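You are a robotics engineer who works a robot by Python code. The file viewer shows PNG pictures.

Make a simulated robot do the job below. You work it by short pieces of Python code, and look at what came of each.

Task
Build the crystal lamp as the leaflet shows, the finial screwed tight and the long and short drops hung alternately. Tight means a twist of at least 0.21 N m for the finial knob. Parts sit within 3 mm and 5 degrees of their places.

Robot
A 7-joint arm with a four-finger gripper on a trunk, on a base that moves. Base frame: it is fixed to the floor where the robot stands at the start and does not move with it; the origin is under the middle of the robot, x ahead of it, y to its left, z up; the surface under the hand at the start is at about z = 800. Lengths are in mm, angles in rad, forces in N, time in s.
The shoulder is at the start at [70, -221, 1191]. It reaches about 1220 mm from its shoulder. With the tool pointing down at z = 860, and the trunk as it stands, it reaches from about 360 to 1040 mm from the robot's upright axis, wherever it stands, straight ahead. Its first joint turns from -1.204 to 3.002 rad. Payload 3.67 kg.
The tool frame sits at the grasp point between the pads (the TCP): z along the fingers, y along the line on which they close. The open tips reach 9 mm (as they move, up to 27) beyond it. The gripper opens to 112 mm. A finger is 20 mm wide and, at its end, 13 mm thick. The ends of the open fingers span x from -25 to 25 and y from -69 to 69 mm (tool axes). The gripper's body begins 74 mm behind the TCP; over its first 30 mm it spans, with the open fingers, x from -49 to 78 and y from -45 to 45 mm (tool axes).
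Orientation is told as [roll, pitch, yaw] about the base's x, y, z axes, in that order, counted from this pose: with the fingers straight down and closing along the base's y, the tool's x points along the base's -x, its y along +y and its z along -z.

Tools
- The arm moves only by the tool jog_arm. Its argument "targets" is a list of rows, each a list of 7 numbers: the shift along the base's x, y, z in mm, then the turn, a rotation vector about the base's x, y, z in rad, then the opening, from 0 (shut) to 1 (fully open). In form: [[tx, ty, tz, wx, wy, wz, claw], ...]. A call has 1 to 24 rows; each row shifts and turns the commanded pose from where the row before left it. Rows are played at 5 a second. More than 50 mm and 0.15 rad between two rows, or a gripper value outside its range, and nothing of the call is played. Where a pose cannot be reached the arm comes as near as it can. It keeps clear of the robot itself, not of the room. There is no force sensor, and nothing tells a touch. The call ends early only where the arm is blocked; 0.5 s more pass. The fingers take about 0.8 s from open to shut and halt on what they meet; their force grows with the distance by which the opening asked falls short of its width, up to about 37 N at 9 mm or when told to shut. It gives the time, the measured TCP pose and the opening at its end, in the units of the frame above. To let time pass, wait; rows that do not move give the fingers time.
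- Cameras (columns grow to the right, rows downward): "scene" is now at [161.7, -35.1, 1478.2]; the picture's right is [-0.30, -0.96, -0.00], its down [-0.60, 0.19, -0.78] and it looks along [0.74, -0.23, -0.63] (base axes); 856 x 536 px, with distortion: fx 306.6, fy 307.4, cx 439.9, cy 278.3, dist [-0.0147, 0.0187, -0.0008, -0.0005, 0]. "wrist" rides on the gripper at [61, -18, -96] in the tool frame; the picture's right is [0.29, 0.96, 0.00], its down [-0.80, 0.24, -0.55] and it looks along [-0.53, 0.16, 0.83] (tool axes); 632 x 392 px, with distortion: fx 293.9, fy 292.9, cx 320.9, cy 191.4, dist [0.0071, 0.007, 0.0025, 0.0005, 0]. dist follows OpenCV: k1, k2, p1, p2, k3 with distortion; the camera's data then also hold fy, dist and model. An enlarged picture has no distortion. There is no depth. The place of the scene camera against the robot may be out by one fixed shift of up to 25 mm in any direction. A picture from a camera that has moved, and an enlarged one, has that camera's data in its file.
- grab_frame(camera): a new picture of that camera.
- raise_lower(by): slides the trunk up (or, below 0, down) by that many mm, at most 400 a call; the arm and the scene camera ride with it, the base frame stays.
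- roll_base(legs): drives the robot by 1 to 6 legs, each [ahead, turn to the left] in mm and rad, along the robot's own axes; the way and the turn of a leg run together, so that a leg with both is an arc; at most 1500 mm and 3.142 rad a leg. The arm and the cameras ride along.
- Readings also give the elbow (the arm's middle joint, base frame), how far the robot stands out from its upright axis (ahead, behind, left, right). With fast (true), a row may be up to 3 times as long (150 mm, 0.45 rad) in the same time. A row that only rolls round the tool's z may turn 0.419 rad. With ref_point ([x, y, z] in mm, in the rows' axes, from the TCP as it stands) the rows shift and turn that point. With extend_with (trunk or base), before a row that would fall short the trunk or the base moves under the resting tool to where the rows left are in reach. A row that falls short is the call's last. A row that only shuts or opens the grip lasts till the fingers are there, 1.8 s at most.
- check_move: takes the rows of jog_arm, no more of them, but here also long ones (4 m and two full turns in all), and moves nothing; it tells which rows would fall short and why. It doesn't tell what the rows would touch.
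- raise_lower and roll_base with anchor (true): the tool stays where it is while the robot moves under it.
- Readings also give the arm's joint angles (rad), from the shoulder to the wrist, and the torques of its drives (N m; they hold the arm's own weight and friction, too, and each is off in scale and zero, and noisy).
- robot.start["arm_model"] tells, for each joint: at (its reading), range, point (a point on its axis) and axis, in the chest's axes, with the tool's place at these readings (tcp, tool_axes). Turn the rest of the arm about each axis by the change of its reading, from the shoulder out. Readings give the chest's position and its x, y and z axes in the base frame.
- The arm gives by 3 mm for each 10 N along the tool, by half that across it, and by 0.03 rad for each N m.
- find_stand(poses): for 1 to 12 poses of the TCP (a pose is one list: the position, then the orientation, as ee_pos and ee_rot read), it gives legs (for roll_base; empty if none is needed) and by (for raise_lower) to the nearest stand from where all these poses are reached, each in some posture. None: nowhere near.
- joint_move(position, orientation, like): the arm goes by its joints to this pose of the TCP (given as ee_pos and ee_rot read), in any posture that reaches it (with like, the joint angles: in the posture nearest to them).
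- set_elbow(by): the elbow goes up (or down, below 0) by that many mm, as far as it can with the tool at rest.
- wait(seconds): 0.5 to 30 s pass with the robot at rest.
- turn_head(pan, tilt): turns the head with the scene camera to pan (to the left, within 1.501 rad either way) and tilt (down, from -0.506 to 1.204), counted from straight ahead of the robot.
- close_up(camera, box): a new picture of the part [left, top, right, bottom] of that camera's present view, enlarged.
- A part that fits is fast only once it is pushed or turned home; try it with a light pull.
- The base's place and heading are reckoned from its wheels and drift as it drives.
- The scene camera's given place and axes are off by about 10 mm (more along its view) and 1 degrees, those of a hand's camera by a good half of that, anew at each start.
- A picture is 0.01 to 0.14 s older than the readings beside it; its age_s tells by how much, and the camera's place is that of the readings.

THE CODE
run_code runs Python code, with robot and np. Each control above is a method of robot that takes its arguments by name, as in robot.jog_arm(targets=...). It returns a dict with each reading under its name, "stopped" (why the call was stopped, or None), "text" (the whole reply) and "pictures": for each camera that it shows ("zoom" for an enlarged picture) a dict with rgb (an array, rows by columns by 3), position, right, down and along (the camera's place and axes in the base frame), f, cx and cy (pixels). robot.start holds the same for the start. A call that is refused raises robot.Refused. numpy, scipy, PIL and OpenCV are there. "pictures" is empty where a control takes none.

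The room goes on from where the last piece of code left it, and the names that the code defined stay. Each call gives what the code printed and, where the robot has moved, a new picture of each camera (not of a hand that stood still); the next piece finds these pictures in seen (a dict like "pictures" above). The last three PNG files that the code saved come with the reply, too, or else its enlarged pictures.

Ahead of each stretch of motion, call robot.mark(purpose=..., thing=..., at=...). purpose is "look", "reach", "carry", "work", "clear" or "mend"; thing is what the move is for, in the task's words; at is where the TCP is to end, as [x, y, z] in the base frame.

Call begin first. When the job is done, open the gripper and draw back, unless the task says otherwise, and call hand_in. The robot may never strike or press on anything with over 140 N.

Request:
begin()

```text
The code runs in /workdir/runs/start0.
t: 0.0
ee_pos: [564.0, -295.6, 1151.5]
ee_rot: [0.0, 0.0, 0.003]
width: 111.7
joint angles: [2.96, 0.197, -0.042, 2.175, -0.264, -0.791, 0.106]
joint torques: [23.22, -10.02, 0.51, -13.66, -0.56, -0.02, -0.04]
elbow: [198.5, -327.3, 1685.7]
trunk travel left (down, up): [-639.0, 201.0]
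robot x, y, heading: [-1.3, 0.8, 0.001]
stands out: [623.0, 280.0, 300.0, 395.0]
chest position: [0.2, -0.6, 1190.8]
chest axes: [[1.0, 0.0, -0.0001], [0.0, 1.0, 0.0004], [0.0001, -0.0004, 1.0]]
head pan, tilt: [-0.3, 0.682]
at 0 s; pictures: scene, wrist
```

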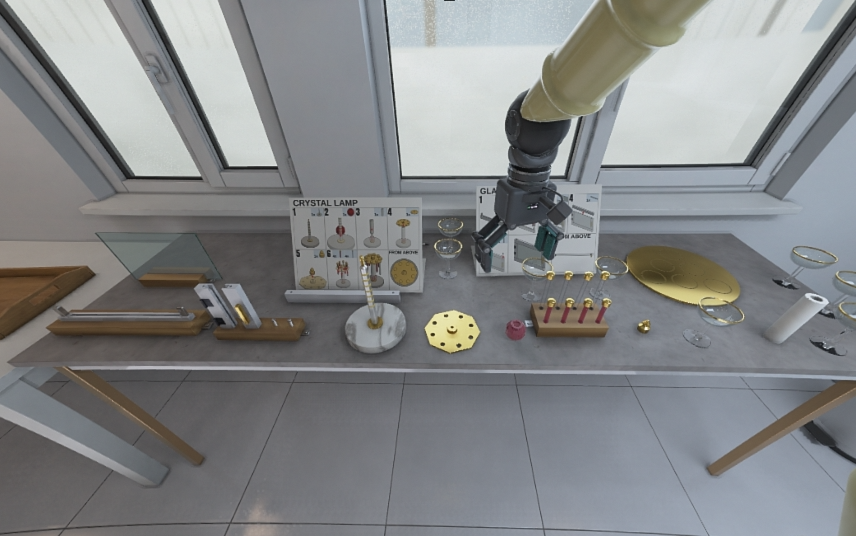

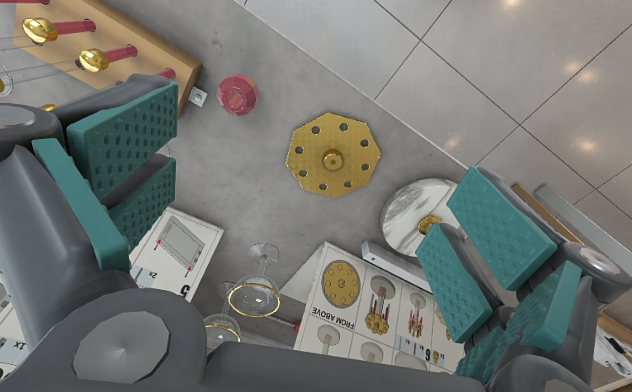

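```python
from PIL import Image
import pickle
print(robot.start.keys())
print(robot.start['arm_model'])
for k,v in robot.start['pictures'].items():
    print(k,{a:b for a,b in v.items() if a!='rgb'})
r=robot.close_up(camera='scene',box=[280,190,430,305])
print(r['text'])
z=r['pictures']['zoom']; print({a:b for a,b in z.items() if a!='rgb'}, z['rgb'].shape)
Image.fromarray(z['rgb']).save('a.png')
r=robot.close_up(camera='scene',box=[330,245,500,365]); Image.fromarray(r['pictures']['zoom']['rgb']).save('b.png')
r=robot.close_up(camera='scene',box=[495,245,665,365]); Image.fromarray(r['pictures']['zoom']['rgb']).save('c.png')
```

```text
dict_keys(['stopped', 'text', 't', 'ee_pos', 'ee_rot', 'width', 'joint angles', 'joint torques', 'elbow', 'trunk travel left (down, up)', 'robot x, y, heading', 'stands out', 'chest position', 'chest axes', 'head pan, tilt', 'pictures', 'arm_model'])
{'at': [2.96008, 0.19792, -0.04241, 2.17433, -0.26424, -0.79046, 0.10734], 'range': [[-1.15192, 2.96706], [-0.40143, 2.56563], [-2.56563, 2.56563], [0.03491, 2.51327], [-2.86234, 2.86234], [-2.00713, 2.00713], [-3.00197, 3.00197]], 'point': [[69.9, -135.7, 0.1], [69.9, -221.1, 0.2], [97.5, -251.7, 150.6], [197.7, -324.6, 494.8], [332.1, -319.6, 412.0], [563.0, -294.4, 182.7], [563.1, -294.5, 127.7]], 'axis': [[0.0, -1.0, 0.0004], [0.9836, -0.0001, -0.1805], [0.177, -0.1962, 0.9645], [0.0772, 0.9797, 0.1852], [0.7075, 0.077, -0.7025], [0.109, -0.994, 0.0008], [0.0014, -0.0006, -1.0]], 'slides': [False, False, False, False, False, False, False], 'tcp': [563.3, -294.6, -38.8], 'tool_axes': [[-1.0, -0.0019, -0.0014], [-0.0019, 1.0, -0.0006], [0.0014, -0.0006, -1.0]]}
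scene {'position': array([ 161.7,  -35.1, 1478.2]), 'right': array([-2.961e-01, -9.552e-01, -3.000e-04]), 'down': array([-0.6027,  0.1871, -0.7757]), 'along': array([ 0.741 , -0.2295, -0.6311]), 'f': 306.6, 'cx': 439.9, 'cy': 278.3, 'fy': 307.4, 'dist': array([-0.0147,  0.0187, -0.0008, -0.0005,  0.    ]), 'model': 'radial', 'age_s': 0.037}
wrist {'position': array([ 504.2, -313.4, 1248.6]), 'right': array([-2.889e-01,  9.574e-01, -8.000e-04]), 'down': array([0.7963, 0.2408, 0.555 ]), 'along': array([ 0.5315,  0.1596, -0.8319]), 'f': 293.9, 'cx': 320.9, 'cy': 191.4, 'fy': 292.9, 'dist': array([0.0071, 0.007 , 0.0025, 0.0005, 0.    ]), 'model': 'radial', 'age_s': 0.025}
4.67 times; it has an f, cx and cy of its own
{'position': array([ 161.7,  -35.1, 1478.2]), 'right': array([-2.961e-01, -9.552e-01, -3.000e-04]), 'down': array([-0.6027,  0.1871, -0.7757]), 'along': array([ 0.741 , -0.2295, -0.6311]), 'f': 1431.3, 'cx': 824.8, 'cy': 411.4, 'age_s': 0.037} (537, 856, 3)
at 0 s; pictures: a.png, b.png, c.png
```

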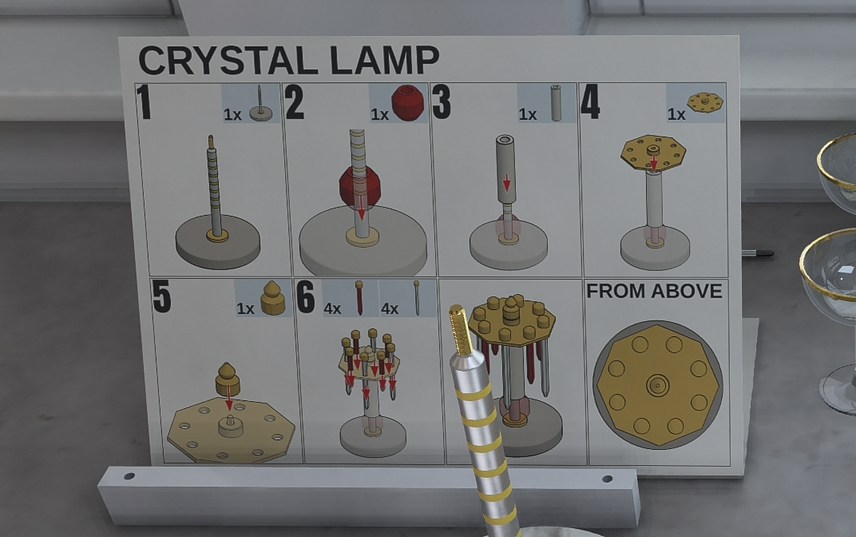

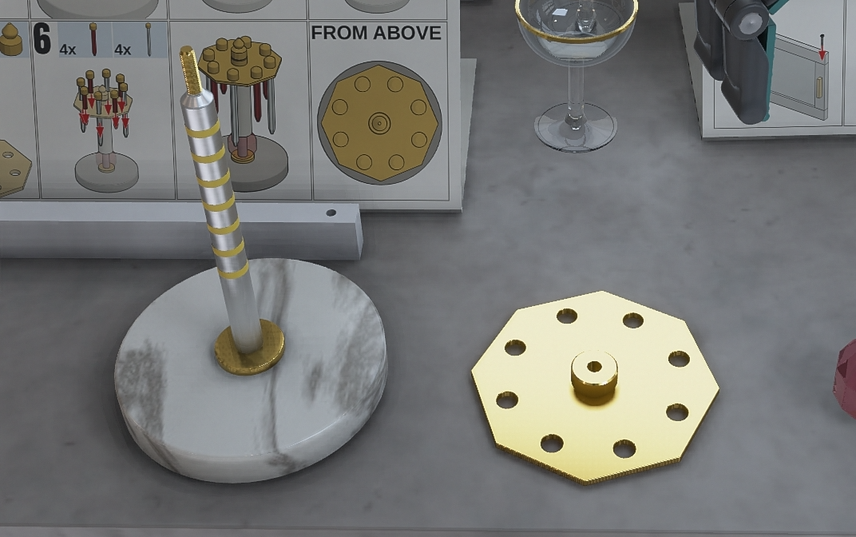

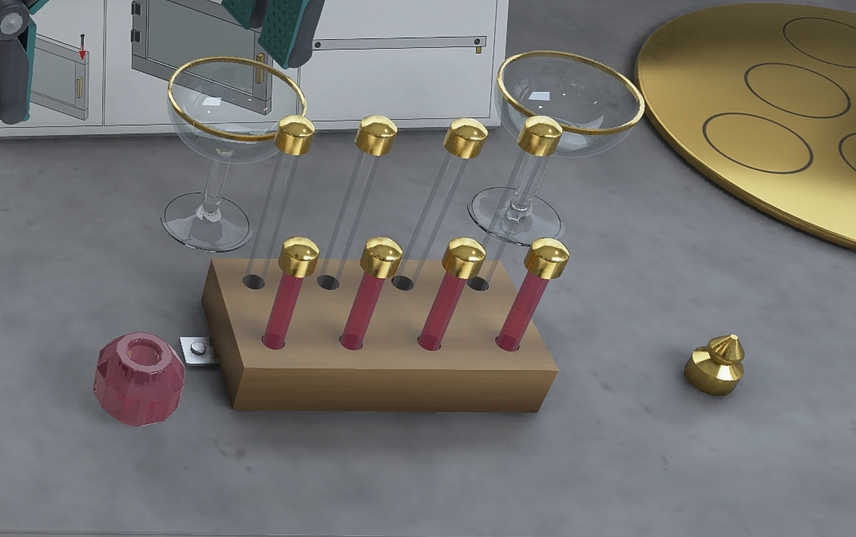

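```python
def cu(cam,box,name=None):
    r=robot.close_up(camera=cam,box=box); z=r['pictures']['zoom']
    if name: Image.fromarray(z['rgb']).save(name)
    return z
cu('scene',[288,203,368,253],'a.png')
cu('scene',[288,245,368,295],'b.png')
cu('scene',[680,235,856,365],'c.png');
```

```text
at 0 s; pictures: a.png, b.png, c.png
```

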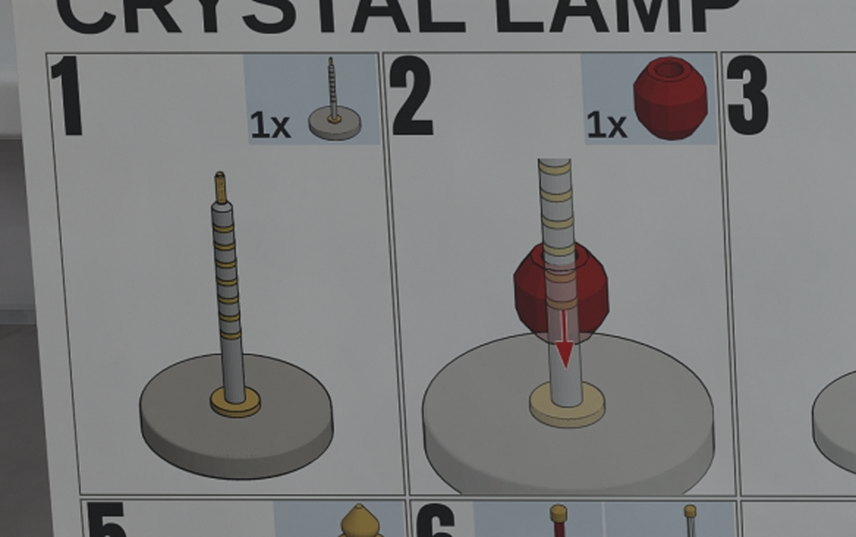

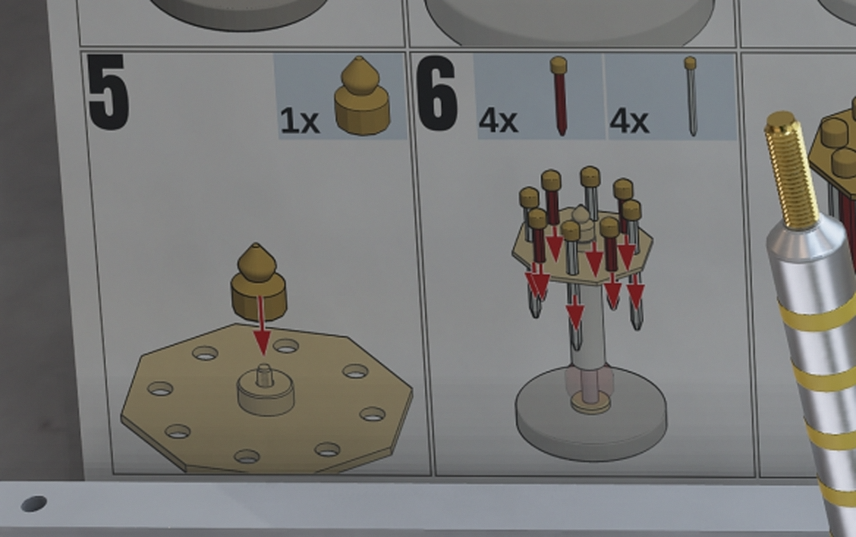

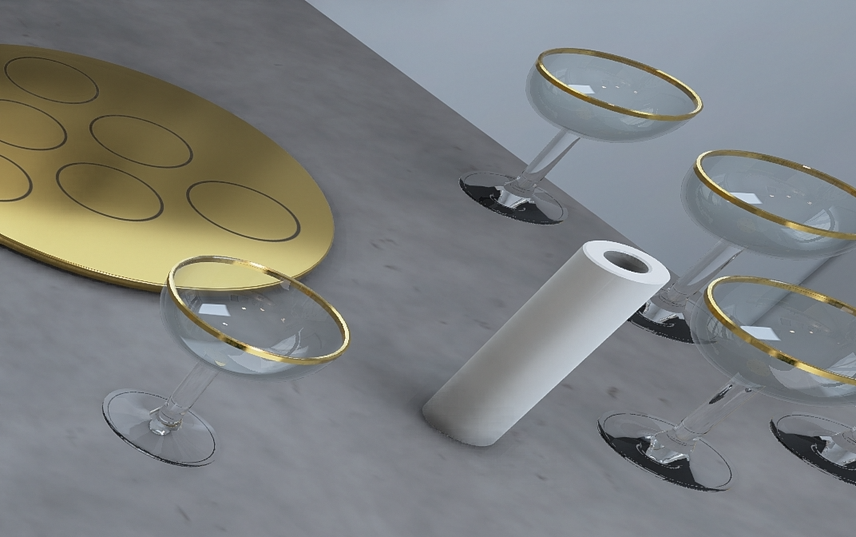

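```python
cu('scene',[350,203,430,253],'a.png')
cu('scene',[350,245,430,295],'b.png')
cu('wrist',[200,60,480,270],'c.png');
```

```text
at 0 s; pictures: a.png, b.png, c.png
```

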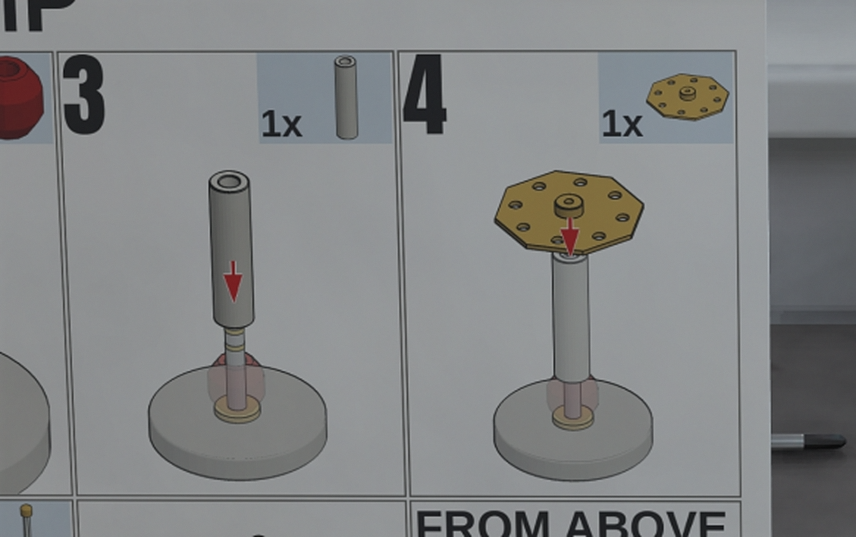

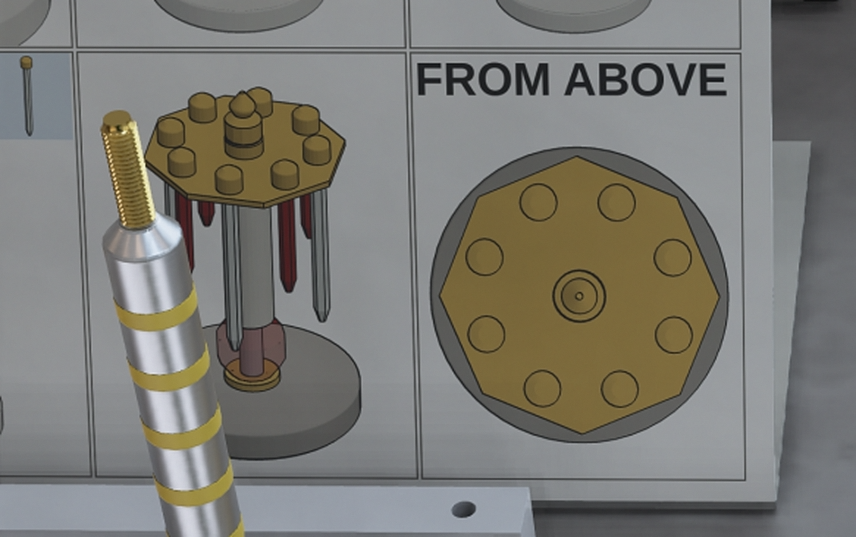

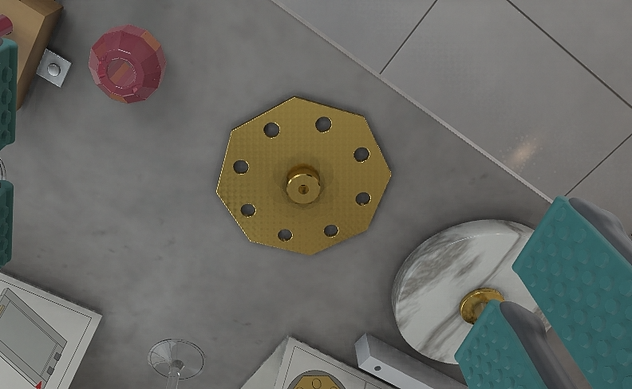

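```python
import cv2
from scipy.spatial.transform import Rotation as Rot
from scipy.optimize import least_squares
np.set_printoptions(precision=2,suppress=True,linewidth=160)
def Rc(c):
    M=np.array([c['right'],c['down'],c['along']],float)
    u,s,vt=np.linalg.svd(M); return u@vt
def ray(c,u,v):
    fy=c.get('fy',c['f'])
    if 'dist' in c and c['dist'] is not None:
        K=np.array([[c['f'],0,c['cx']],[0,fy,c['cy']],[0,0,1.]])
        x,y=cv2.undistortPoints(np.array([[[u,v]]],float),K,np.array(c['dist'],float))[0,0]
    else: x,y=(u-c['cx'])/c['f'],(v-c['cy'])/fy
    d=Rc(c).T@np.array([x,y,1.]); return np.array(c['position'],float),d/np.linalg.norm(d)
def onz(c,u,v,z):
    o,d=ray(c,u,v); return o+d*(z-o[2])/d[2]
def proj(c,P):
    P=np.atleast_2d(np.array(P,float)); q=(P-np.array(c['position']))@Rc(c).T
    K=np.array([[c['f'],0,c['cx']],[0,c.get('fy',c['f']),c['cy']],[0,0,1.]])
    d=np.array(c['dist'],float) if c.get('dist') is not None else np.zeros(5)
    return cv2.projectPoints(q.reshape(-1,1,3),np.zeros(3),np.zeros(3),K,d)[0].reshape(-1,2)
def tri(rays):
    A=np.zeros((3,3));b=np.zeros(3)
    for o,d in rays:
        M=np.eye(3)-np.outer(d,d);A+=M;b+=M@o
    p=np.linalg.solve(A,b)
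    return p,[float(np.linalg.norm((np.eye(3)-np.outer(d,d))@(p-o))) for o,d in rays]
S0=robot.start['pictures']['scene'];W0=robot.start['pictures']['wrist']
zB=cu('scene',[330,245,500,365]); zC=cu('scene',[495,245,665,365]); zD=cu('scene',[680,235,856,365]); zW=cu('wrist',[200,60,480,270])
print({a:b for a,b in zW.items() if a!='rgb'})
print('plate hub',tri([ray(zB,594,366),ray(zW,303.5,189.5)]))
print('ball top',tri([ray(zC,143,352),ray(zW,122,72)]))
print('screw',tri([ray(zC,199,348),ray(zW,54,69)]))
print('bar hole',tri([ray(zB,331,212),ray(zW,378,349)]))
sh=[(567,316),(633,320),(679,358),(677,412),(624,448),(552,443),(507,399),(515,347)]
wh=[(331,231),(285,235),(248,210),(240.5,167),(271.5,130),(323.5,124.5),(362,154.5),(363,198.5)]
for a,b in zip(sh,wh): print(tri([ray(zB,*a),ray(zW,*b)]))
for n,(c,u,v) in dict(base=(zB,250,375),tube=(zD,460,420),fin=(zC,712,376),ball=(zC,137,395)).items(): print(n,onz(c,u,v,800))
```

```text
{'position': array([ 504.2, -313.4, 1248.6]), 'right': array([-0.29,  0.96, -0.  ]), 'down': array([0.8 , 0.24, 0.56]), 'along': array([ 0.53,  0.16, -0.83]), 'f': 543.1, 'cx': 281.0, 'cy': 244.0, 'age_s': 0.025}
plate hub (array([ 702.92, -235.06,  839.43]), [4.083802641015397, 4.083802641015388])
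ball top (array([ 637.6 , -391.63,  868.13]), [5.549440453857611, 5.54944045385767])
screw (array([ 666.17, -453.01,  822.34]), [7.3377784310047725, 7.337778431004662])
bar hole (array([ 853.29, -106.54,  860.19]), [7.38621671891845, 7.386216718918468])
(array([ 701.65, -215.34,  893.89]), [6.168197544169375, 6.1681975441696615])
(array([ 706.26, -251.93,  888.23]), [17.52907581543876, 17.52907581543877])
(array([ 713.35, -283.12,  842.95]), [23.10935889232893, 23.1093588923289])
(array([ 721.57, -293.15,  767.12]), [15.998022586927455, 15.998022586927457])
(array([ 702.4 , -263.09,  743.56]), [1.75020221758997, 1.750202217589896])
(array([ 677.89, -215.08,  784.29]), [14.043023503880438, 14.043023503880686])
(array([ 676.05, -185.7 ,  836.54]), [14.677416937756512, 14.677416937756334])
(array([ 689.76, -188.1 ,  874.18]), [6.407253923018761, 6.407253923018741])
base [790.51 -32.38 800.  ]
tube [  428.48 -1098.66   800.  ]
fin [ 557.36 -779.33  800.  ]
ball [ 653.91 -413.97  800.  ]
at 0 s; pictures: 012_zoom.png, 013_zoom.png, 014_zoom.png
```

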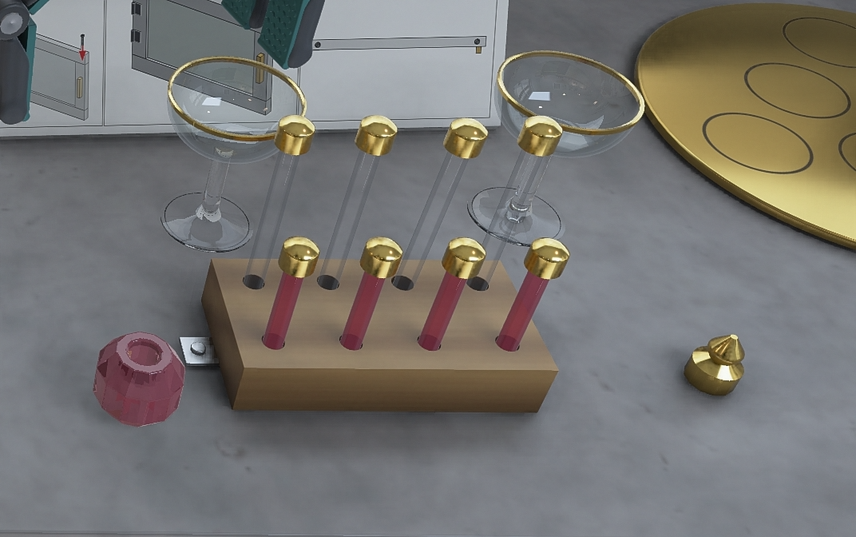

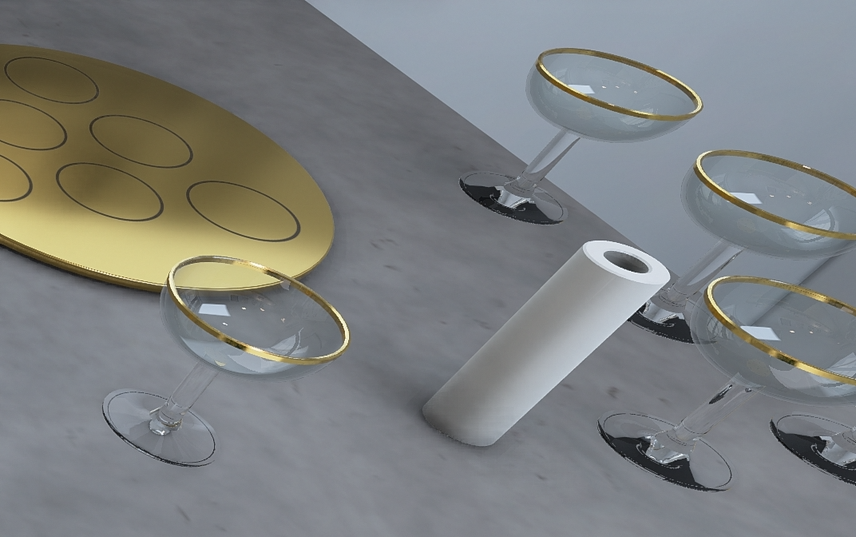

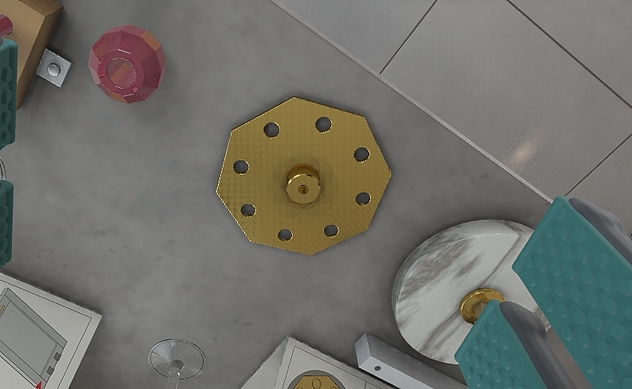

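```python
cu('scene',[460,170,600,280],'a.png')
cu('wrist',[0,60,316,392],'b.png')
cu('wrist',[316,100,632,392],'c.png')
p0=np.array(robot.start['ee_pos'])
for n,P in dict(ball=[650,-410,830],stemtop=[770,-32,1200],tube=[428,-1098,920],tubehi=[428,-1098,1050],fin=[557,-779,815]).items():
    d=np.array(P)-p0
    print(n,robot.check_move(targets=[[*d,0,0,0,1]])['text'])
print(robot.find_stand(poses=[[650,-410,830,0,0,0],[770,-32,1200,0,0,0],[428,-1098,920,0,0,-0.8],[557,-779,815,0,0,0],[770,-32,870,0,0,0]])['text'])
```

```text
ball every row is in reach
stemtop every row is in reach
tube every row is in reach
tubehi every row is in reach
fin every row is in reach
legs: [[0.0, -1.107], [167.7, 0.0], [0.0, 1.107]]
by: 0.0
at 0 s; pictures: scene, wrist, a.png, b.png, c.png
```

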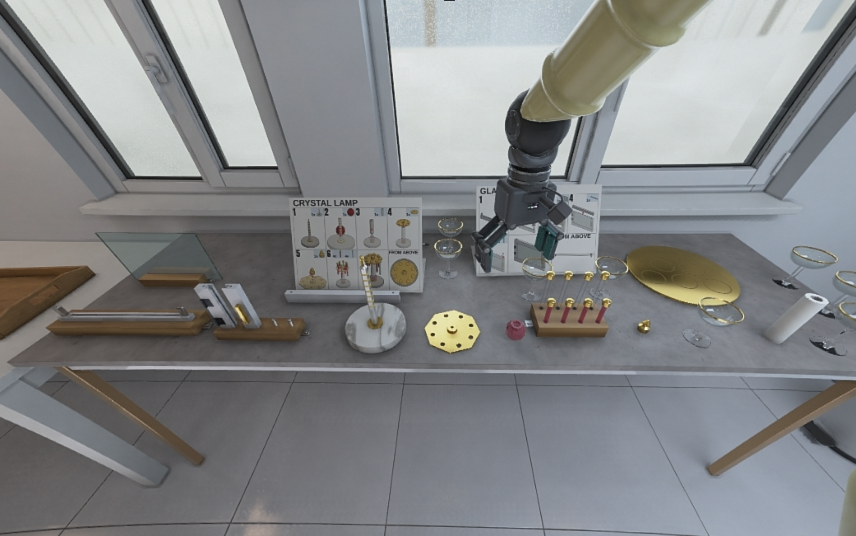

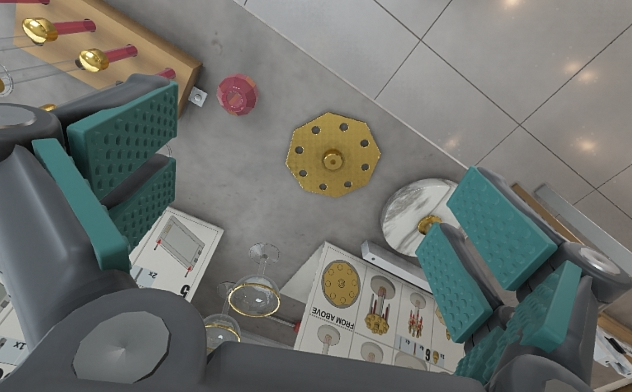

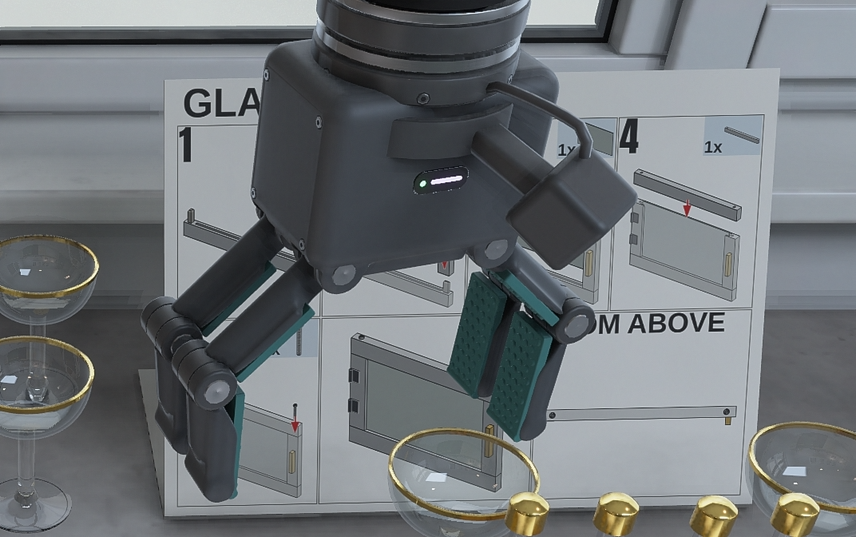

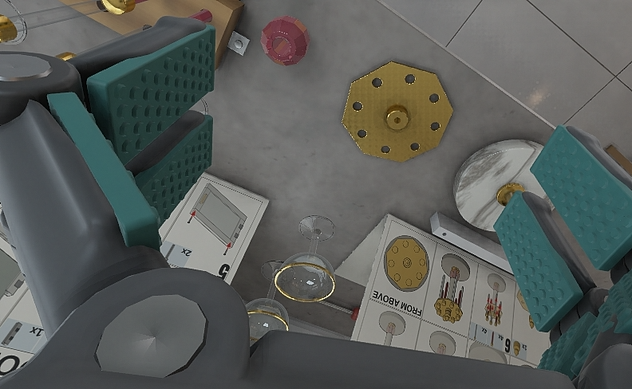

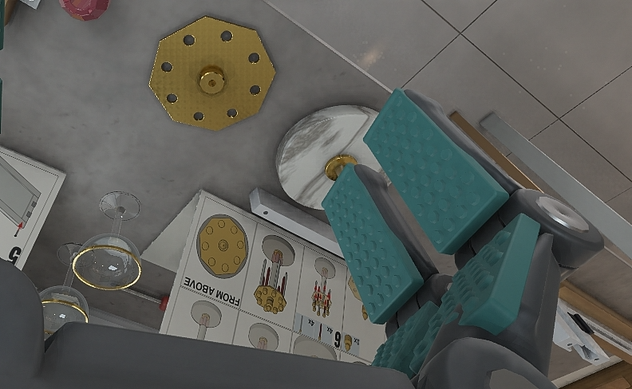

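```python
R0=np.diag([-1.,1,-1])
def RM(rpy): return Rot.from_euler('xyz',rpy).as_matrix()@R0
def RPY(R): return Rot.from_matrix(R@R0.T).as_euler('xyz')
p0=np.array(robot.start['ee_pos']);Rt=RM(robot.start['ee_rot'])
def totool(c,p,R):
    c2=dict(c);c2['position']=R.T@(np.array(c['position'])-p)
    for k in('right','down','along'):c2[k]=R.T@np.array(c[k])
    return c2
Wt=totool(W0,p0,Rt);print({k:np.round(Wt[k],4).tolist() for k in('position','right','down','along')})
zL=totool(cu('wrist',[0,60,316,392]),p0,Rt);zR=totool(cu('wrist',[316,100,632,392]),p0,Rt)
def ony(c,u,v,y):
    o,d=ray(c,u,v);return o+d*(y-o[1])/d[1]
for uv in[(396,90),(364,137),(447,256),(506,196),(346,165),(323,202),(374,322),(420,283)]:print('R',ony(zR,*uv,56))
for uv in[(214,27),(214,68),(128,165),(106,85),(212,116),(212,165)]:print('L',ony(zL,*uv,-56))
for a,b in zip(sh,wh[1:]+wh[:1]): print(tri([ray(zB,*a),ray(zW,*b)]), onz(zB,*a,804),onz(zW,*b,804))
for uv in [(0,527),(856,534)]: print('edge s',onz(zB,*uv,800))
for uv in [(272,0),(552,200)]: print('edge w',onz(zW,*uv,800))
```

```text
{'position': [59.8531, -17.6205, -97.1], 'right': [0.286, 0.9583, 0.0008], 'down': [-0.797, 0.2384, -0.555], 'along': [-0.532, 0.158, 0.8319]}
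R [22.23 56.    6.18]
R [ 3.87 56.    6.56]
R [  6.28  56.   -41.38]
R [ 24.92  56.   -41.11]
R [-8.23 56.    6.33]
R [-25.75  56.     5.62]
R [-23.38  56.   -40.24]
R [ -3.86  56.   -41.45]
L [ 23.69 -56.     2.59]
L [ 11.15 -56.     3.38]
L [  5.68 -56.   -39.45]
L [ 24.93 -56.   -42.13]
L [ -5.33 -56.     2.83]
L [-26.47 -56.     3.98]
(array([ 755.52, -235.01,  831.98]), [4.133738574701418, 4.1337385747014235]) [ 775.99 -244.81  804.  ] [ 777.05 -227.39  804.  ]
(array([ 739.48, -274.3 ,  832.22]), [4.540232355277747, 4.540232355277667]) [ 759.25 -286.21  804.  ] [ 760.32 -269.07  804.  ]
(array([ 702.51, -291.24,  829.15]), [4.820920984056153, 4.82092098405605]) [ 718.16 -303.15  804.  ] [ 719.12 -286.98  804.  ]
(array([ 665.05, -275.12,  824.94]), [4.811732974251087, 4.811732974251226]) [ 676.24 -285.09  804.  ] [ 677.38 -270.1   804.  ]
(array([ 648.99, -235.35,  824.04]), [4.294371061324817, 4.294371061324859]) [ 659.47 -243.51  804.  ] [ 659.7  -228.78  804.  ]
(array([ 664.33, -195.52,  825.23]), [4.018593458787924, 4.01859345878794]) [ 676.24 -202.45  804.  ] [ 676.17 -186.9   804.  ]
(array([ 702.86, -179.33,  827.29]), [3.423360670147747, 3.423360670147964]) [ 718.16 -185.74  804.  ] [ 717.35 -169.66  804.  ]
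(array([ 741.01, -195.66,  829.8 ]), [3.768752767369583, 3.7687527673695174]) [ 759.34 -203.18  804.  ] [ 759.75 -186.1   804.  ]
edge s [716.29 123.72 800.  ]
edge s [ 563.53 -352.4   800.  ]
edge w [ 578.28 -298.63  800.  ]
edge w [669.29   2.55 800.  ]
at 0 s; pictures: 025_zoom.png, 026_zoom.png
```

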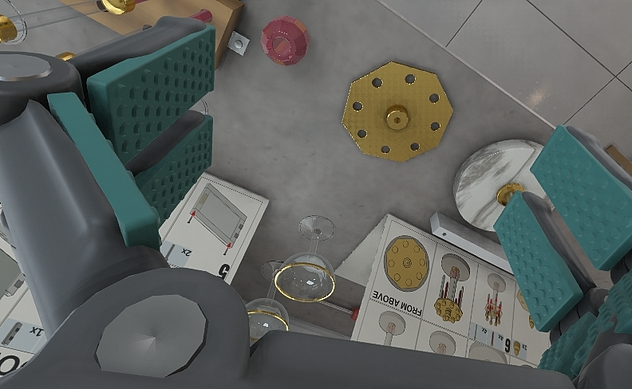

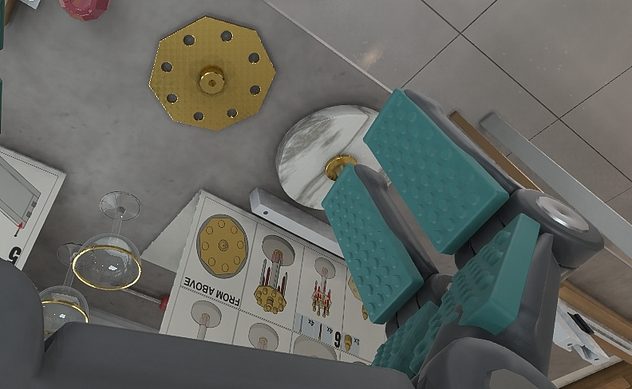

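```python
SH=np.array([0.5,16.5,0])
def cs(box,name=None):
    z=dict(cu('scene',box,name)); z['position']=np.array(z['position'])+SH; return z
def vert(c,u,v,xy):
    o,d=ray(c,u,v); t=np.dot(np.array(xy[:2])-o[:2],d[:2])/np.dot(d[:2],d[:2]); return o+t*d
z1=cs([335,245,420,360],'a.png'); z2=cs([495,305,545,350],'b.png'); z3=cs([620,305,670,345],'c.png')
print(z1['f'],z2['f'],z3['f'])
```

```text
1431.3 3650.2 4099.9
at 0 s; pictures: a.png, b.png, c.png
```

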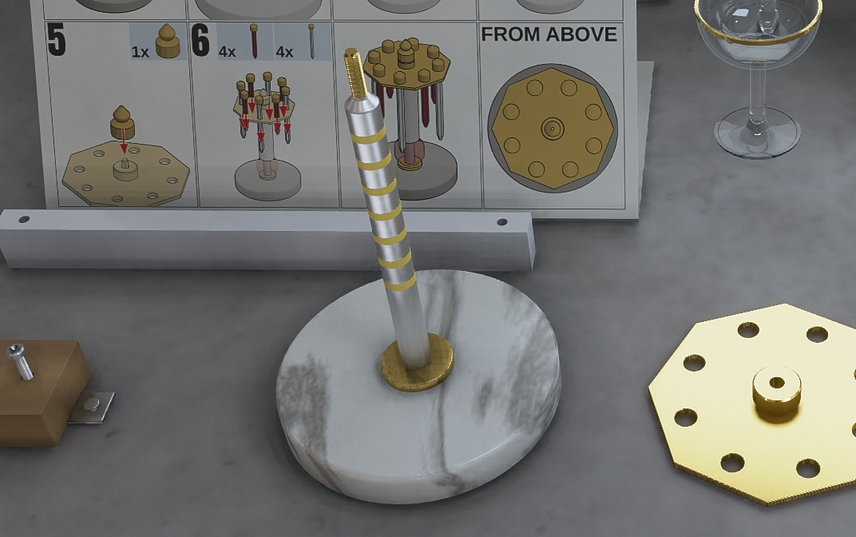

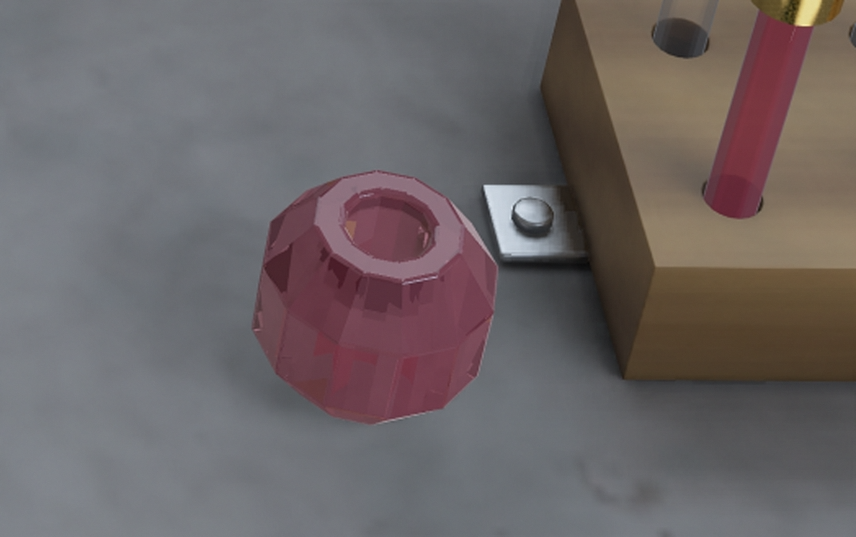

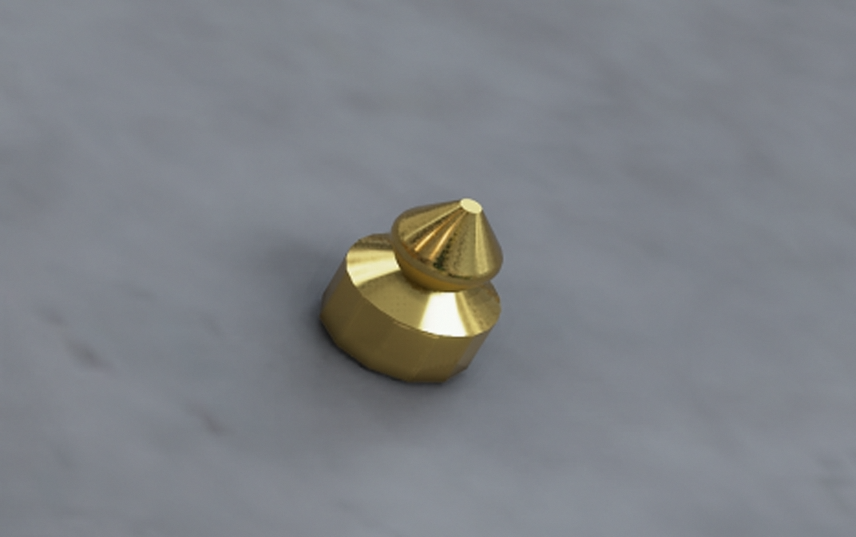

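```python
def shs(c):
    c=dict(c);c['position']=np.array(c['position'])+SH;return c
zBs,zCs,zDs=shs(zB),shs(zC),shs(zD)
print('ball top',tri([ray(z2,390,226),ray(zW,122,72)]))
for z in(840,845,850):print(z,onz(z2,390,226,z),onz(zW,122,72,z))
print('ball top dia',np.linalg.norm(onz(z2,315,215,846)-onz(z2,465,235,846)),'hole',np.linalg.norm(onz(z2,342,222,846)-onz(z2,439,230,846)),'dia',np.linalg.norm(onz(z2,258,275,825)-onz(z2,492,305,825)))
print('ball bottom front',onz(z2,372,423,800))
print('collar',tri([ray(z1,417,359),ray(zW,482,307)]))
for z in(820,825,830,835):print(z,onz(z1,417,359,z),onz(zW,482,307,z))
print('marble front bottom',onz(z1,415,504,800),'L/R',onz(z1,276,385,822),onz(z1,560,362,822),'front top',onz(z1,412,477,822),'back',onz(z1,425,269,822))
c=onz(z1,417,359,830)
print('stud top',vert(z1,351,52,c),'cone top',vert(z1,360,97,c),'cyl top',vert(z1,362,105,c))
print('stem dia',np.linalg.norm(onz(z1,346,108,1000)-onz(z1,379,104,1000)),np.linalg.norm(onz(z1,344,54,1030)-onz(z1,359,52,1030)))
t=onz(zDs,461,418,800);print('tube',t,vert(zDs,626,262,t),np.linalg.norm(onz(zDs,583,246,930)-onz(zDs,669,279,930)),np.linalg.norm(onz(zDs,604,254,930)-onz(zDs,649,270,930)))
f=onz(z3,395,330,800);print('fin',f,vert(z3,471,206,f),vert(z3,422,285,f),np.linalg.norm(onz(z3,347,258,814)-onz(z3,499,313,814)))
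print('hub',vert(z1,777,382,[718.2,-228]),np.linalg.norm(onz(z1,753,383,818)-onz(z1,801,383,818)))
print('rack',onz(zCs,233,409,800),vert(zCs,243,369,onz(zCs,233,409,800)))
for h,cp in zip([(273,342),(351,343),(430,344),(508,344),(254,282),(328,282),(403,283),(478,284)],[(301,250),(383,250),(465,250),(549,251),(296,127),(377,127),(467,131),(542,128)]):
    q=onz(zCs,*h,836);print(q,vert(zCs,*cp,q))
```

```text
ball top (array([ 649.13, -391.69,  847.62]), [0.11840101851967798, 0.11840101851986025])
840 [ 655.11 -396.12  840.  ] [ 651.8  -393.26  840.  ]
845 [ 651.25 -393.16  845.  ] [ 649.99 -392.28  845.  ]
850 [ 647.38 -390.2   850.  ] [ 648.18 -391.3   850.  ]
ball top dia 34.15664472749156 hole 22.150929775567604 dia 54.09213406992796
ball bottom front [ 631.48 -385.75  800.  ]
collar (array([784.9 , -19.59, 833.35]), [0.9831752628072694, 0.9831752628074873])
820 [799.12 -19.32 820.  ] [792.76 -10.91 820.  ]
825 [794.28 -19.32 825.  ] [789.4  -14.44 825.  ]
830 [789.45 -19.31 830.  ] [786.03 -17.97 830.  ]
835 [784.61 -19.31 835.  ] [782.67 -21.5  835.  ]
marble front bottom [705.45  -2.5  800.  ] L/R [801.19  65.35 822.  ] [ 768.54 -103.22  822.  ] front top [707.15  -3.98 822.  ] back [876.21 -35.57 822.  ]
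stud top [ 789.44  -16.34 1058.94] cone top [ 789.44  -16.38 1030.33] cyl top [ 789.44  -16.58 1025.05]
stem dia 17.908815810737213 8.007153695445334
tube [  430.02 -1084.75   800.  ] [  429.01 -1085.     947.1 ] 40.040497163669826 20.825982933479768
fin [ 557.08 -759.38  800.  ] [ 557.27 -759.28  838.94] [ 557.23 -759.31  814.31] 29.129565255311608
hub [ 718.36 -227.59  816.1 ] 29.335449786130248
rack [ 625.95 -450.24  800.  ] [ 626.77 -449.36  837.15]
[ 641.88 -480.37  836.  ] [ 642.31 -479.93  915.63]
[ 626.52 -527.01  836.  ] [ 627.42 -526.18  916.12]
[ 610.99 -574.17  836.  ] [ 612.82 -572.69  916.27]
[ 596.38 -621.24  836.  ] [ 597.62 -620.34  915.82]
[ 692.66 -497.99  836.  ] [ 693.88 -496.63  966.3 ]
[ 678.12 -544.86  836.  ] [ 679.53 -543.47  966.16]
[ 662.58 -591.78  836.  ] [ 660.68 -593.42  965.6 ]
[ 647.06 -638.62  836.  ] [ 648.72 -637.32  966.65]
at 0 s; pictures: none, as the robot has not moved
```

```python
bc=onz(z2,390,226,847)
for uv in[(375,171),(420,177),(440,275),(402,282),(358,274),(325,246),(315,215),(340,178)]:
    q=onz(z2,*uv,847)-bc; print(np.hypot(*q[:2]).round(1),(np.degrees(np.arctan2(q[1],q[0]))%30).round(1))
CMD=dict(p=p0.copy(),R=RM([0,0,0.003]),g=1.0)
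LAST=robot.start
LOG=[]
def tp(yaw,tilt=0): return RM([0,-tilt,yaw])
def plan(wps,v=45,w=0.13,blend=30,ease=True,start=None):
    """wps: list of (p,R,g); blended polyline, sampled with eased speed"""
    st=start or CMD
    P=[np.array(st['p'],float)];Rs=[st['R']];G=[st['g']]
    for p,R,g in wps:
        P.append(np.array(p,float) if p is not None else P[-1]);Rs.append(R if R is not None else Rs[-1]);G.append(g if g is not None else G[-1])
    X=[];Q=[];GG=[]
    for i in range(len(P)-1):
        rv=Rot.from_matrix(Rs[i+1]@Rs[i].T).as_rotvec()
        L=max(np.linalg.norm(P[i+1]-P[i]),np.linalg.norm(rv)*v/w,1)
        n=int(np.ceil(L))
        for k in range(n):
            s=k/n;X.append(P[i]+s*(P[i+1]-P[i]));Q.append(Rot.from_rotvec(rv*s)*Rot.from_matrix(Rs[i]));GG.append(G[i]+s*(G[i+1]-G[i]))
    X.append(P[-1]);Q.append(Rot.from_matrix(Rs[-1]));GG.append(G[-1]);X=np.array(X);N=len(X)-1
    if blend and len(P)>2:
        Y=X.copy()
        for i in range(N+1):
            b=min(blend,i,N-i);Y[i]=X[i-b:i+b+1].mean(0)
        X=Y
    n=max(1,int(np.ceil(N/v)))
    if ease and N>8:
        n+=2 if N>v else 1
        wts=np.ones(n)
        if n>=3: wts[0]=0.5;wts[-1]=0.35
        if n>=5: wts[1]=0.85;wts[-2]=0.7
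    else: wts=np.ones(n)
    idx=np.round(np.cumsum(wts)/wts.sum()*N).astype(int)
    rows=[];pp=P[0];qq=Rot.from_matrix(Rs[0])
    for i in idx:
        rows.append([*(X[i]-pp),*((Q[i]*qq.inv()).as_rotvec()),float(np.clip(GG[i],0,1))]);pp=X[i];qq=Q[i]
    return [[float(a) for a in r] for r in rows]
def play(rows,quiet=False,**kw):
    global LAST
    for i in range(0,len(rows),24):
        ch=rows[i:i+24]; r=robot.jog_arm(targets=ch,**kw); LAST=r
        for q in ch:
            CMD['p']=CMD['p']+np.array(q[:3]);CMD['R']=Rot.from_rotvec(q[3:6]).as_matrix()@CMD['R'];CMD['g']=q[6]
        LOG.append({k:v for k,v in r.items() if k not in('pictures','text')})
        if r['stopped']: print('STOPPED',r['text']);raise RuntimeError('stopped')
    if not quiet: status()
    return r
def status():
    r=LAST
    e=Rot.from_matrix(RM(r['ee_rot'])@CMD['R'].T).as_rotvec()
    print('t',r['t'],'pos',r['ee_pos'],'cmd',CMD['p'],'err',np.array(r['ee_pos'])-CMD['p'],'roterr',np.round(e,4).tolist(),'w',r['width'])
    print('  q',r['joint angles'],'tau',r['joint torques'],'chest',r['chest position'])
def go(wps,quiet=False,**kw): return play(plan(wps,**kw),quiet)
def chk(wps,**kw):
    rows=[];pp=CMD['p'];RR=CMD['R']
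    for p,R,g in wps:
        rows.append([*(np.array(p)-pp),*Rot.from_matrix(R@RR.T).as_rotvec(),1]);pp=np.array(p);RR=R
    return robot.check_move(targets=[[float(a) for a in r] for r in rows])['text']
T=np.radians(40)
print(chk([([590,-375,910],tp(-0.25,T),1),([637,-389,839],tp(-0.25,T),1),([637,-389,1000],tp(-0.25,T),1),([772,-22,1110],tp(0.3,T),1),([772,-22,870],tp(0.3,T),1),([700,-50,960],tp(0.3,T),1),([430,-1085,1050],tp(-0.8,0),1),([430,-1085,930],tp(-0.8,0),1),([430,-1085,1100],tp(-0.8,0),1),([785,-19,1230],tp(0,0),1)]))
```

```text
17.3 13.3
18.4 9.7
17.2 12.3
17.1 10.8
17.9 8.1
17.3 3.6
17.1 1.2
17.5 13.0
every row is in reach
at 0 s; pictures: scene, wrist
```

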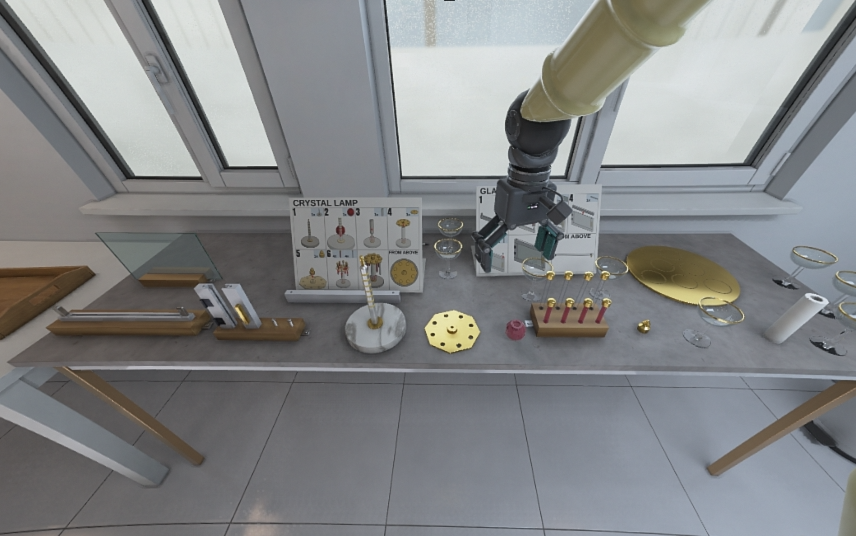

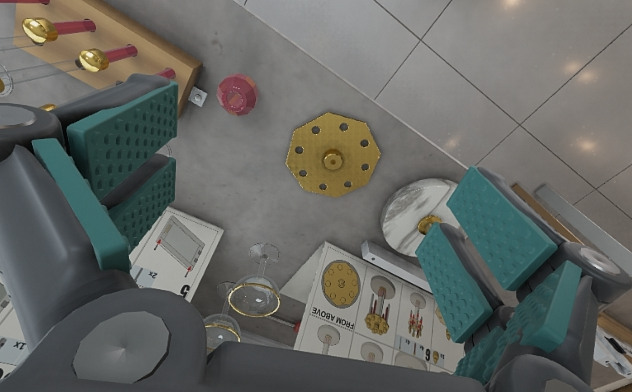

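```python
import time
VIEW={}
def mosaic(cam='wrist',k=4,box=None):
    full=robot.grab_frame(camera=cam)['pictures'][cam];H,W=full['rgb'].shape[:2]
    f=full['f']*k;cx=full['cx']*k;cy=full['cy']*k
    out=np.zeros((H*k,W*k,3),np.uint8)
    x0,y0,x1,y1=box or (0,0,W,H)
    tw,th=W/k*1.0,H/k*1.0
    nx=int(np.ceil((x1-x0)/(tw*0.93)));ny=int(np.ceil((y1-y0)/(th*0.93)))
    for x in np.linspace(x0,max(x0,x1-tw),nx):
        for y in np.linspace(y0,max(y0,y1-th),ny):
            z=robot.close_up(camera=cam,box=[int(x),int(y),int(x+tw),int(y+th)])['pictures']['zoom']
            s=f/z['f'];M=np.array([[s,0,cx-s*z['cx']],[0,s,cy-s*z['cy']]])
            wv=cv2.warpAffine(z['rgb'],M,(W*k,H*k),flags=cv2.INTER_CUBIC,borderMode=cv2.BORDER_REPLICATE)
            m=cv2.warpAffine(np.ones(z['rgb'].shape[:2],np.uint8),M,(W*k,H*k),flags=cv2.INTER_NEAREST)>0
            out[m]=wv[m]
    return dict(rgb=out,position=np.array(full['position']),right=full['right'],down=full['down'],along=full['along'],f=f,cx=cx,cy=cy,cam=cam,k=k,ee_pos=np.array(LAST['ee_pos']),ee_rot=np.array(LAST['ee_rot']),cmdp=CMD['p'].copy(),cmdR=CMD['R'].copy())
t0=time.time();VIEW['w0']=mosaic();print(time.time()-t0)
t0=time.time();VIEW['s0']=mosaic('scene',4,(280,190,856,370));print(time.time()-t0)
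YB=-0.06;RB=tp(YB,T)
ball=np.array([649.3,-391.8,823.6])
GB=ball-20.5*RB[:,2]
robot.mark(purpose='reach',thing='red crystal ball',at=GB.tolist())
go([(GB-120*RB[:,2],RB,0.66)])
VIEW['w1']=mosaic()
c=totool(VIEW['w1'],np.array(LAST['ee_pos']),RM(LAST['ee_rot']));print({k:np.round(c[k],4).tolist() for k in('position','right','down','along')})
Image.fromarray(VIEW['w1']['rgb']).resize((1264,784),Image.LANCZOS).save('a.png')
```

```text
29.36179542541504
13.754015445709229
t 2.5 pos [560.8, -387.8, 933.0] cmd [ 559.15 -386.38  931.23] err [ 1.65 -1.42  1.77] roterr [-0.0001, -0.0019, -0.003] w 73.8
  q [2.529, 0.239, -0.347, 2.489, -0.37, 0.705, 0.019] tau [29.2, -13.14, -2.29, -3.04, -0.4, 0.95, 0.0] chest [0.6, -0.5, 1190.8]
{'position': [61.2726, -17.5611, -98.024], 'right': [0.288, 0.9577, -0.0006], 'down': [-0.7975, 0.2395, -0.5538], 'along': [-0.5302, 0.16, 0.8326]}
at 2 s; pictures: scene, wrist, a.png
```

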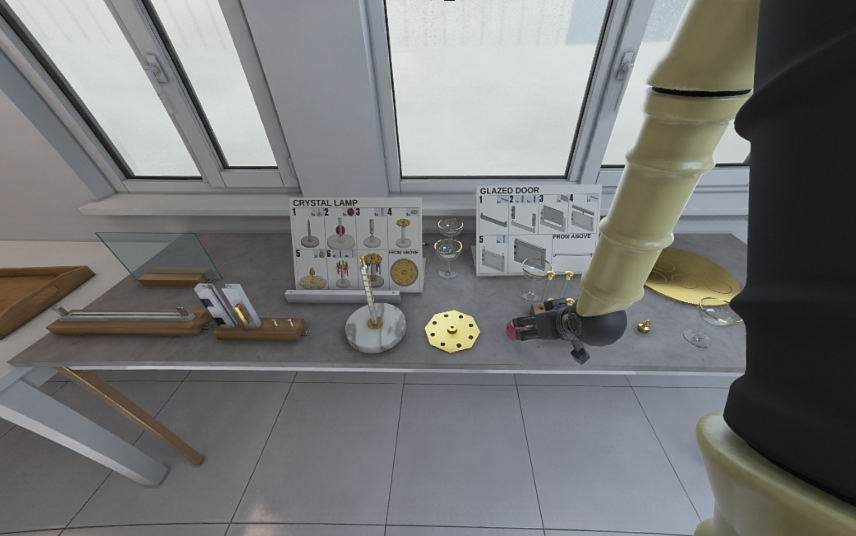

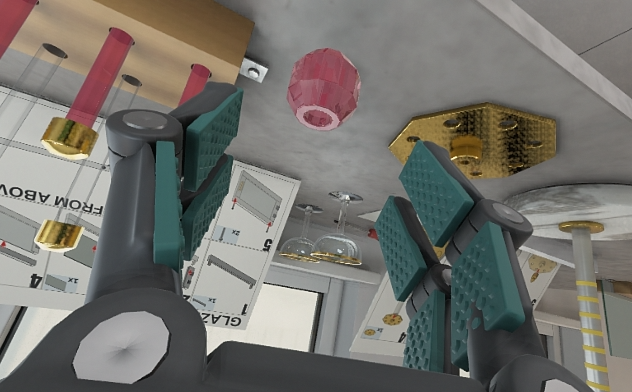

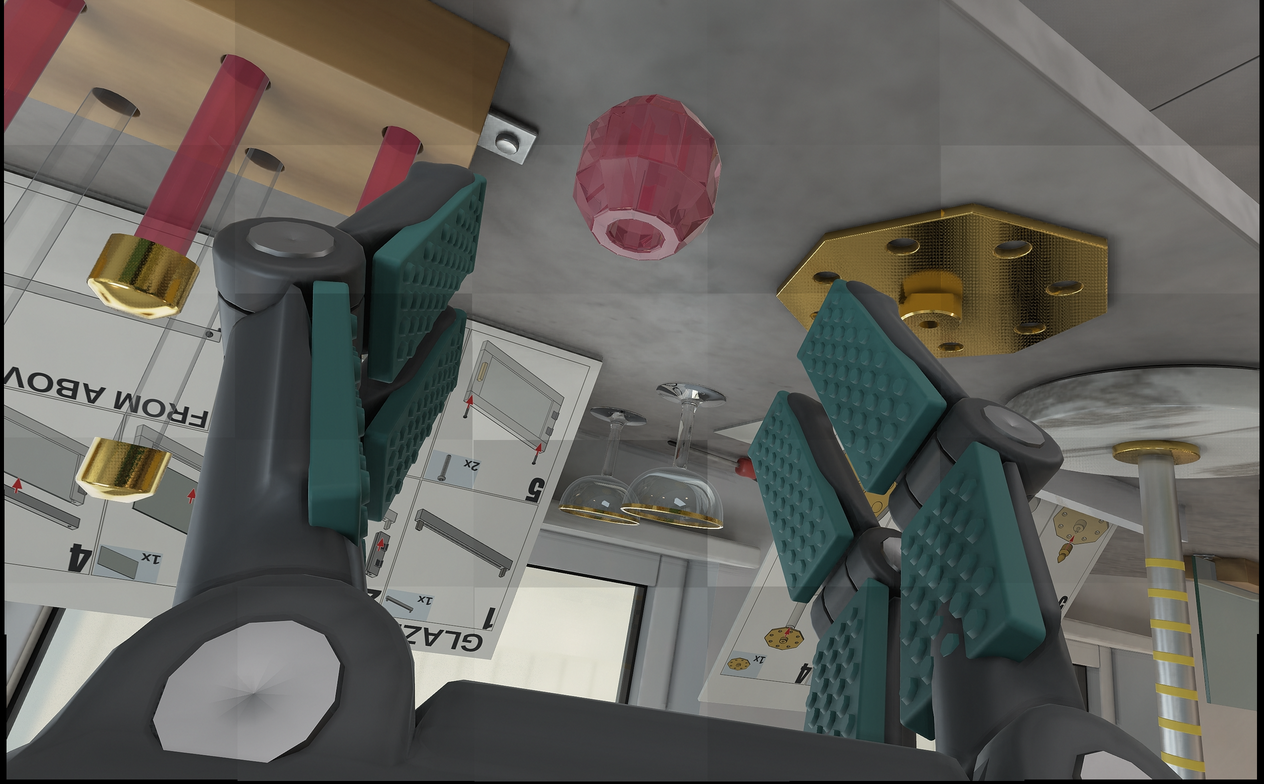

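```python
from PIL import ImageDraw
def crop(V,cu_,cv_,w=300,h=None,s=None,marks=None,curves=None,gain=1.0,grid=True):
    h=h or w; s=s or 500/w
    x0,y0=int(round(cu_-w/2)),int(round(cv_-h/2))
    M=np.array([[s,0,-s*x0+(s-1)/2],[0,s,-s*y0+(s-1)/2]])
    a=cv2.warpAffine(V['rgb'],M,(int(w*s),int(h*s)),flags=cv2.INTER_CUBIC)
    a=np.clip(a.astype(float)*gain,0,255).astype(np.uint8)
    im=Image.fromarray(a);d=ImageDraw.Draw(im)
    tf=lambda u,v:(s*(u-x0)+(s-1)/2,s*(v-y0)+(s-1)/2)
    if grid:
        st=[q for q in(10,20,50,100,200,500) if q*s>=55][0]
        for u in range((x0//st+1)*st,x0+w,st):
            x,_=tf(u,0);d.line([x,0,x,7],fill=(0,255,255));d.text((x+2,6),str(u),fill=(0,255,255))
        for v in range((y0//st+1)*st,y0+h,st):
            _,y=tf(0,v);d.line([0,y,7,y],fill=(0,255,255));d.text((8,y-5),str(v),fill=(0,255,255))
    cols=[(0,255,0),(255,0,255),(0,160,255),(255,128,0),(255,255,255),(255,0,0)]
    for i,cv in enumerate(curves or []):
        for u,v in cv:
            x,y=tf(u,v);d.rectangle([x-.5,y-.5,x+.5,y+.5],fill=cols[i%6])
    for u,v in (marks if marks is not None else []):
        x,y=tf(u,v);d.line([x-5,y,x+5,y],fill=(0,255,0));d.line([x,y-5,x,y+5],fill=(0,255,0))
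    return im
def sheet(ims,name='a.png',cols=None):
    cols=cols or len(ims);rows=int(np.ceil(len(ims)/cols));w=max(i.width for i in ims);h=max(i.height for i in ims)
    o=Image.new('RGB',(cols*w,rows*h))
    for k,i in enumerate(ims):o.paste(i,((k%cols)*w,(k//cols)*h))
    o.save(name)
def circ(c,r,n=60,a0=0,a1=2*np.pi,R=None):
    a=np.linspace(a0,a1,n,endpoint=False);q=np.c_[r*np.cos(a),r*np.sin(a),0*a]
    if R is not None:q=q@R.T
    return np.array(c)+q
def poly(c,r,n,a0,m=8):
    v=circ(c,r,n,a0,a0+2*np.pi);return np.vstack([v[i]+np.linspace(0,1,m,endpoint=False)[:,None]*(v[(i+1)%n]-v[i]) for i in range(n)])
def show(V,P,w,curves3=(),s=None,h=None,**kw):
    u,v=proj(V,P)[0];return crop(V,u,v,w,h=h,s=s,curves=[proj(V,c) for c in curves3],**kw)
bt=np.array([649.3,-391.8,847.3])
cv_=[circ(bt,11.1),poly(bt,17.4,12,np.radians(11.5))]
sheet([show(VIEW['w0'],bt,200,cv_),show(VIEW['w1'],ball,400,cv_),show(VIEW['s0'],ball+SH*-1,110)])
for k in('w0','w1'):
    V=VIEW[k];print(V['cmdR'].T@(V['position']-V['cmdp']))
```

```text
[ 59.85 -17.62 -97.1 ]
[ 59.03 -18.54 -98.19]
at 2 s; pictures: a.png
```

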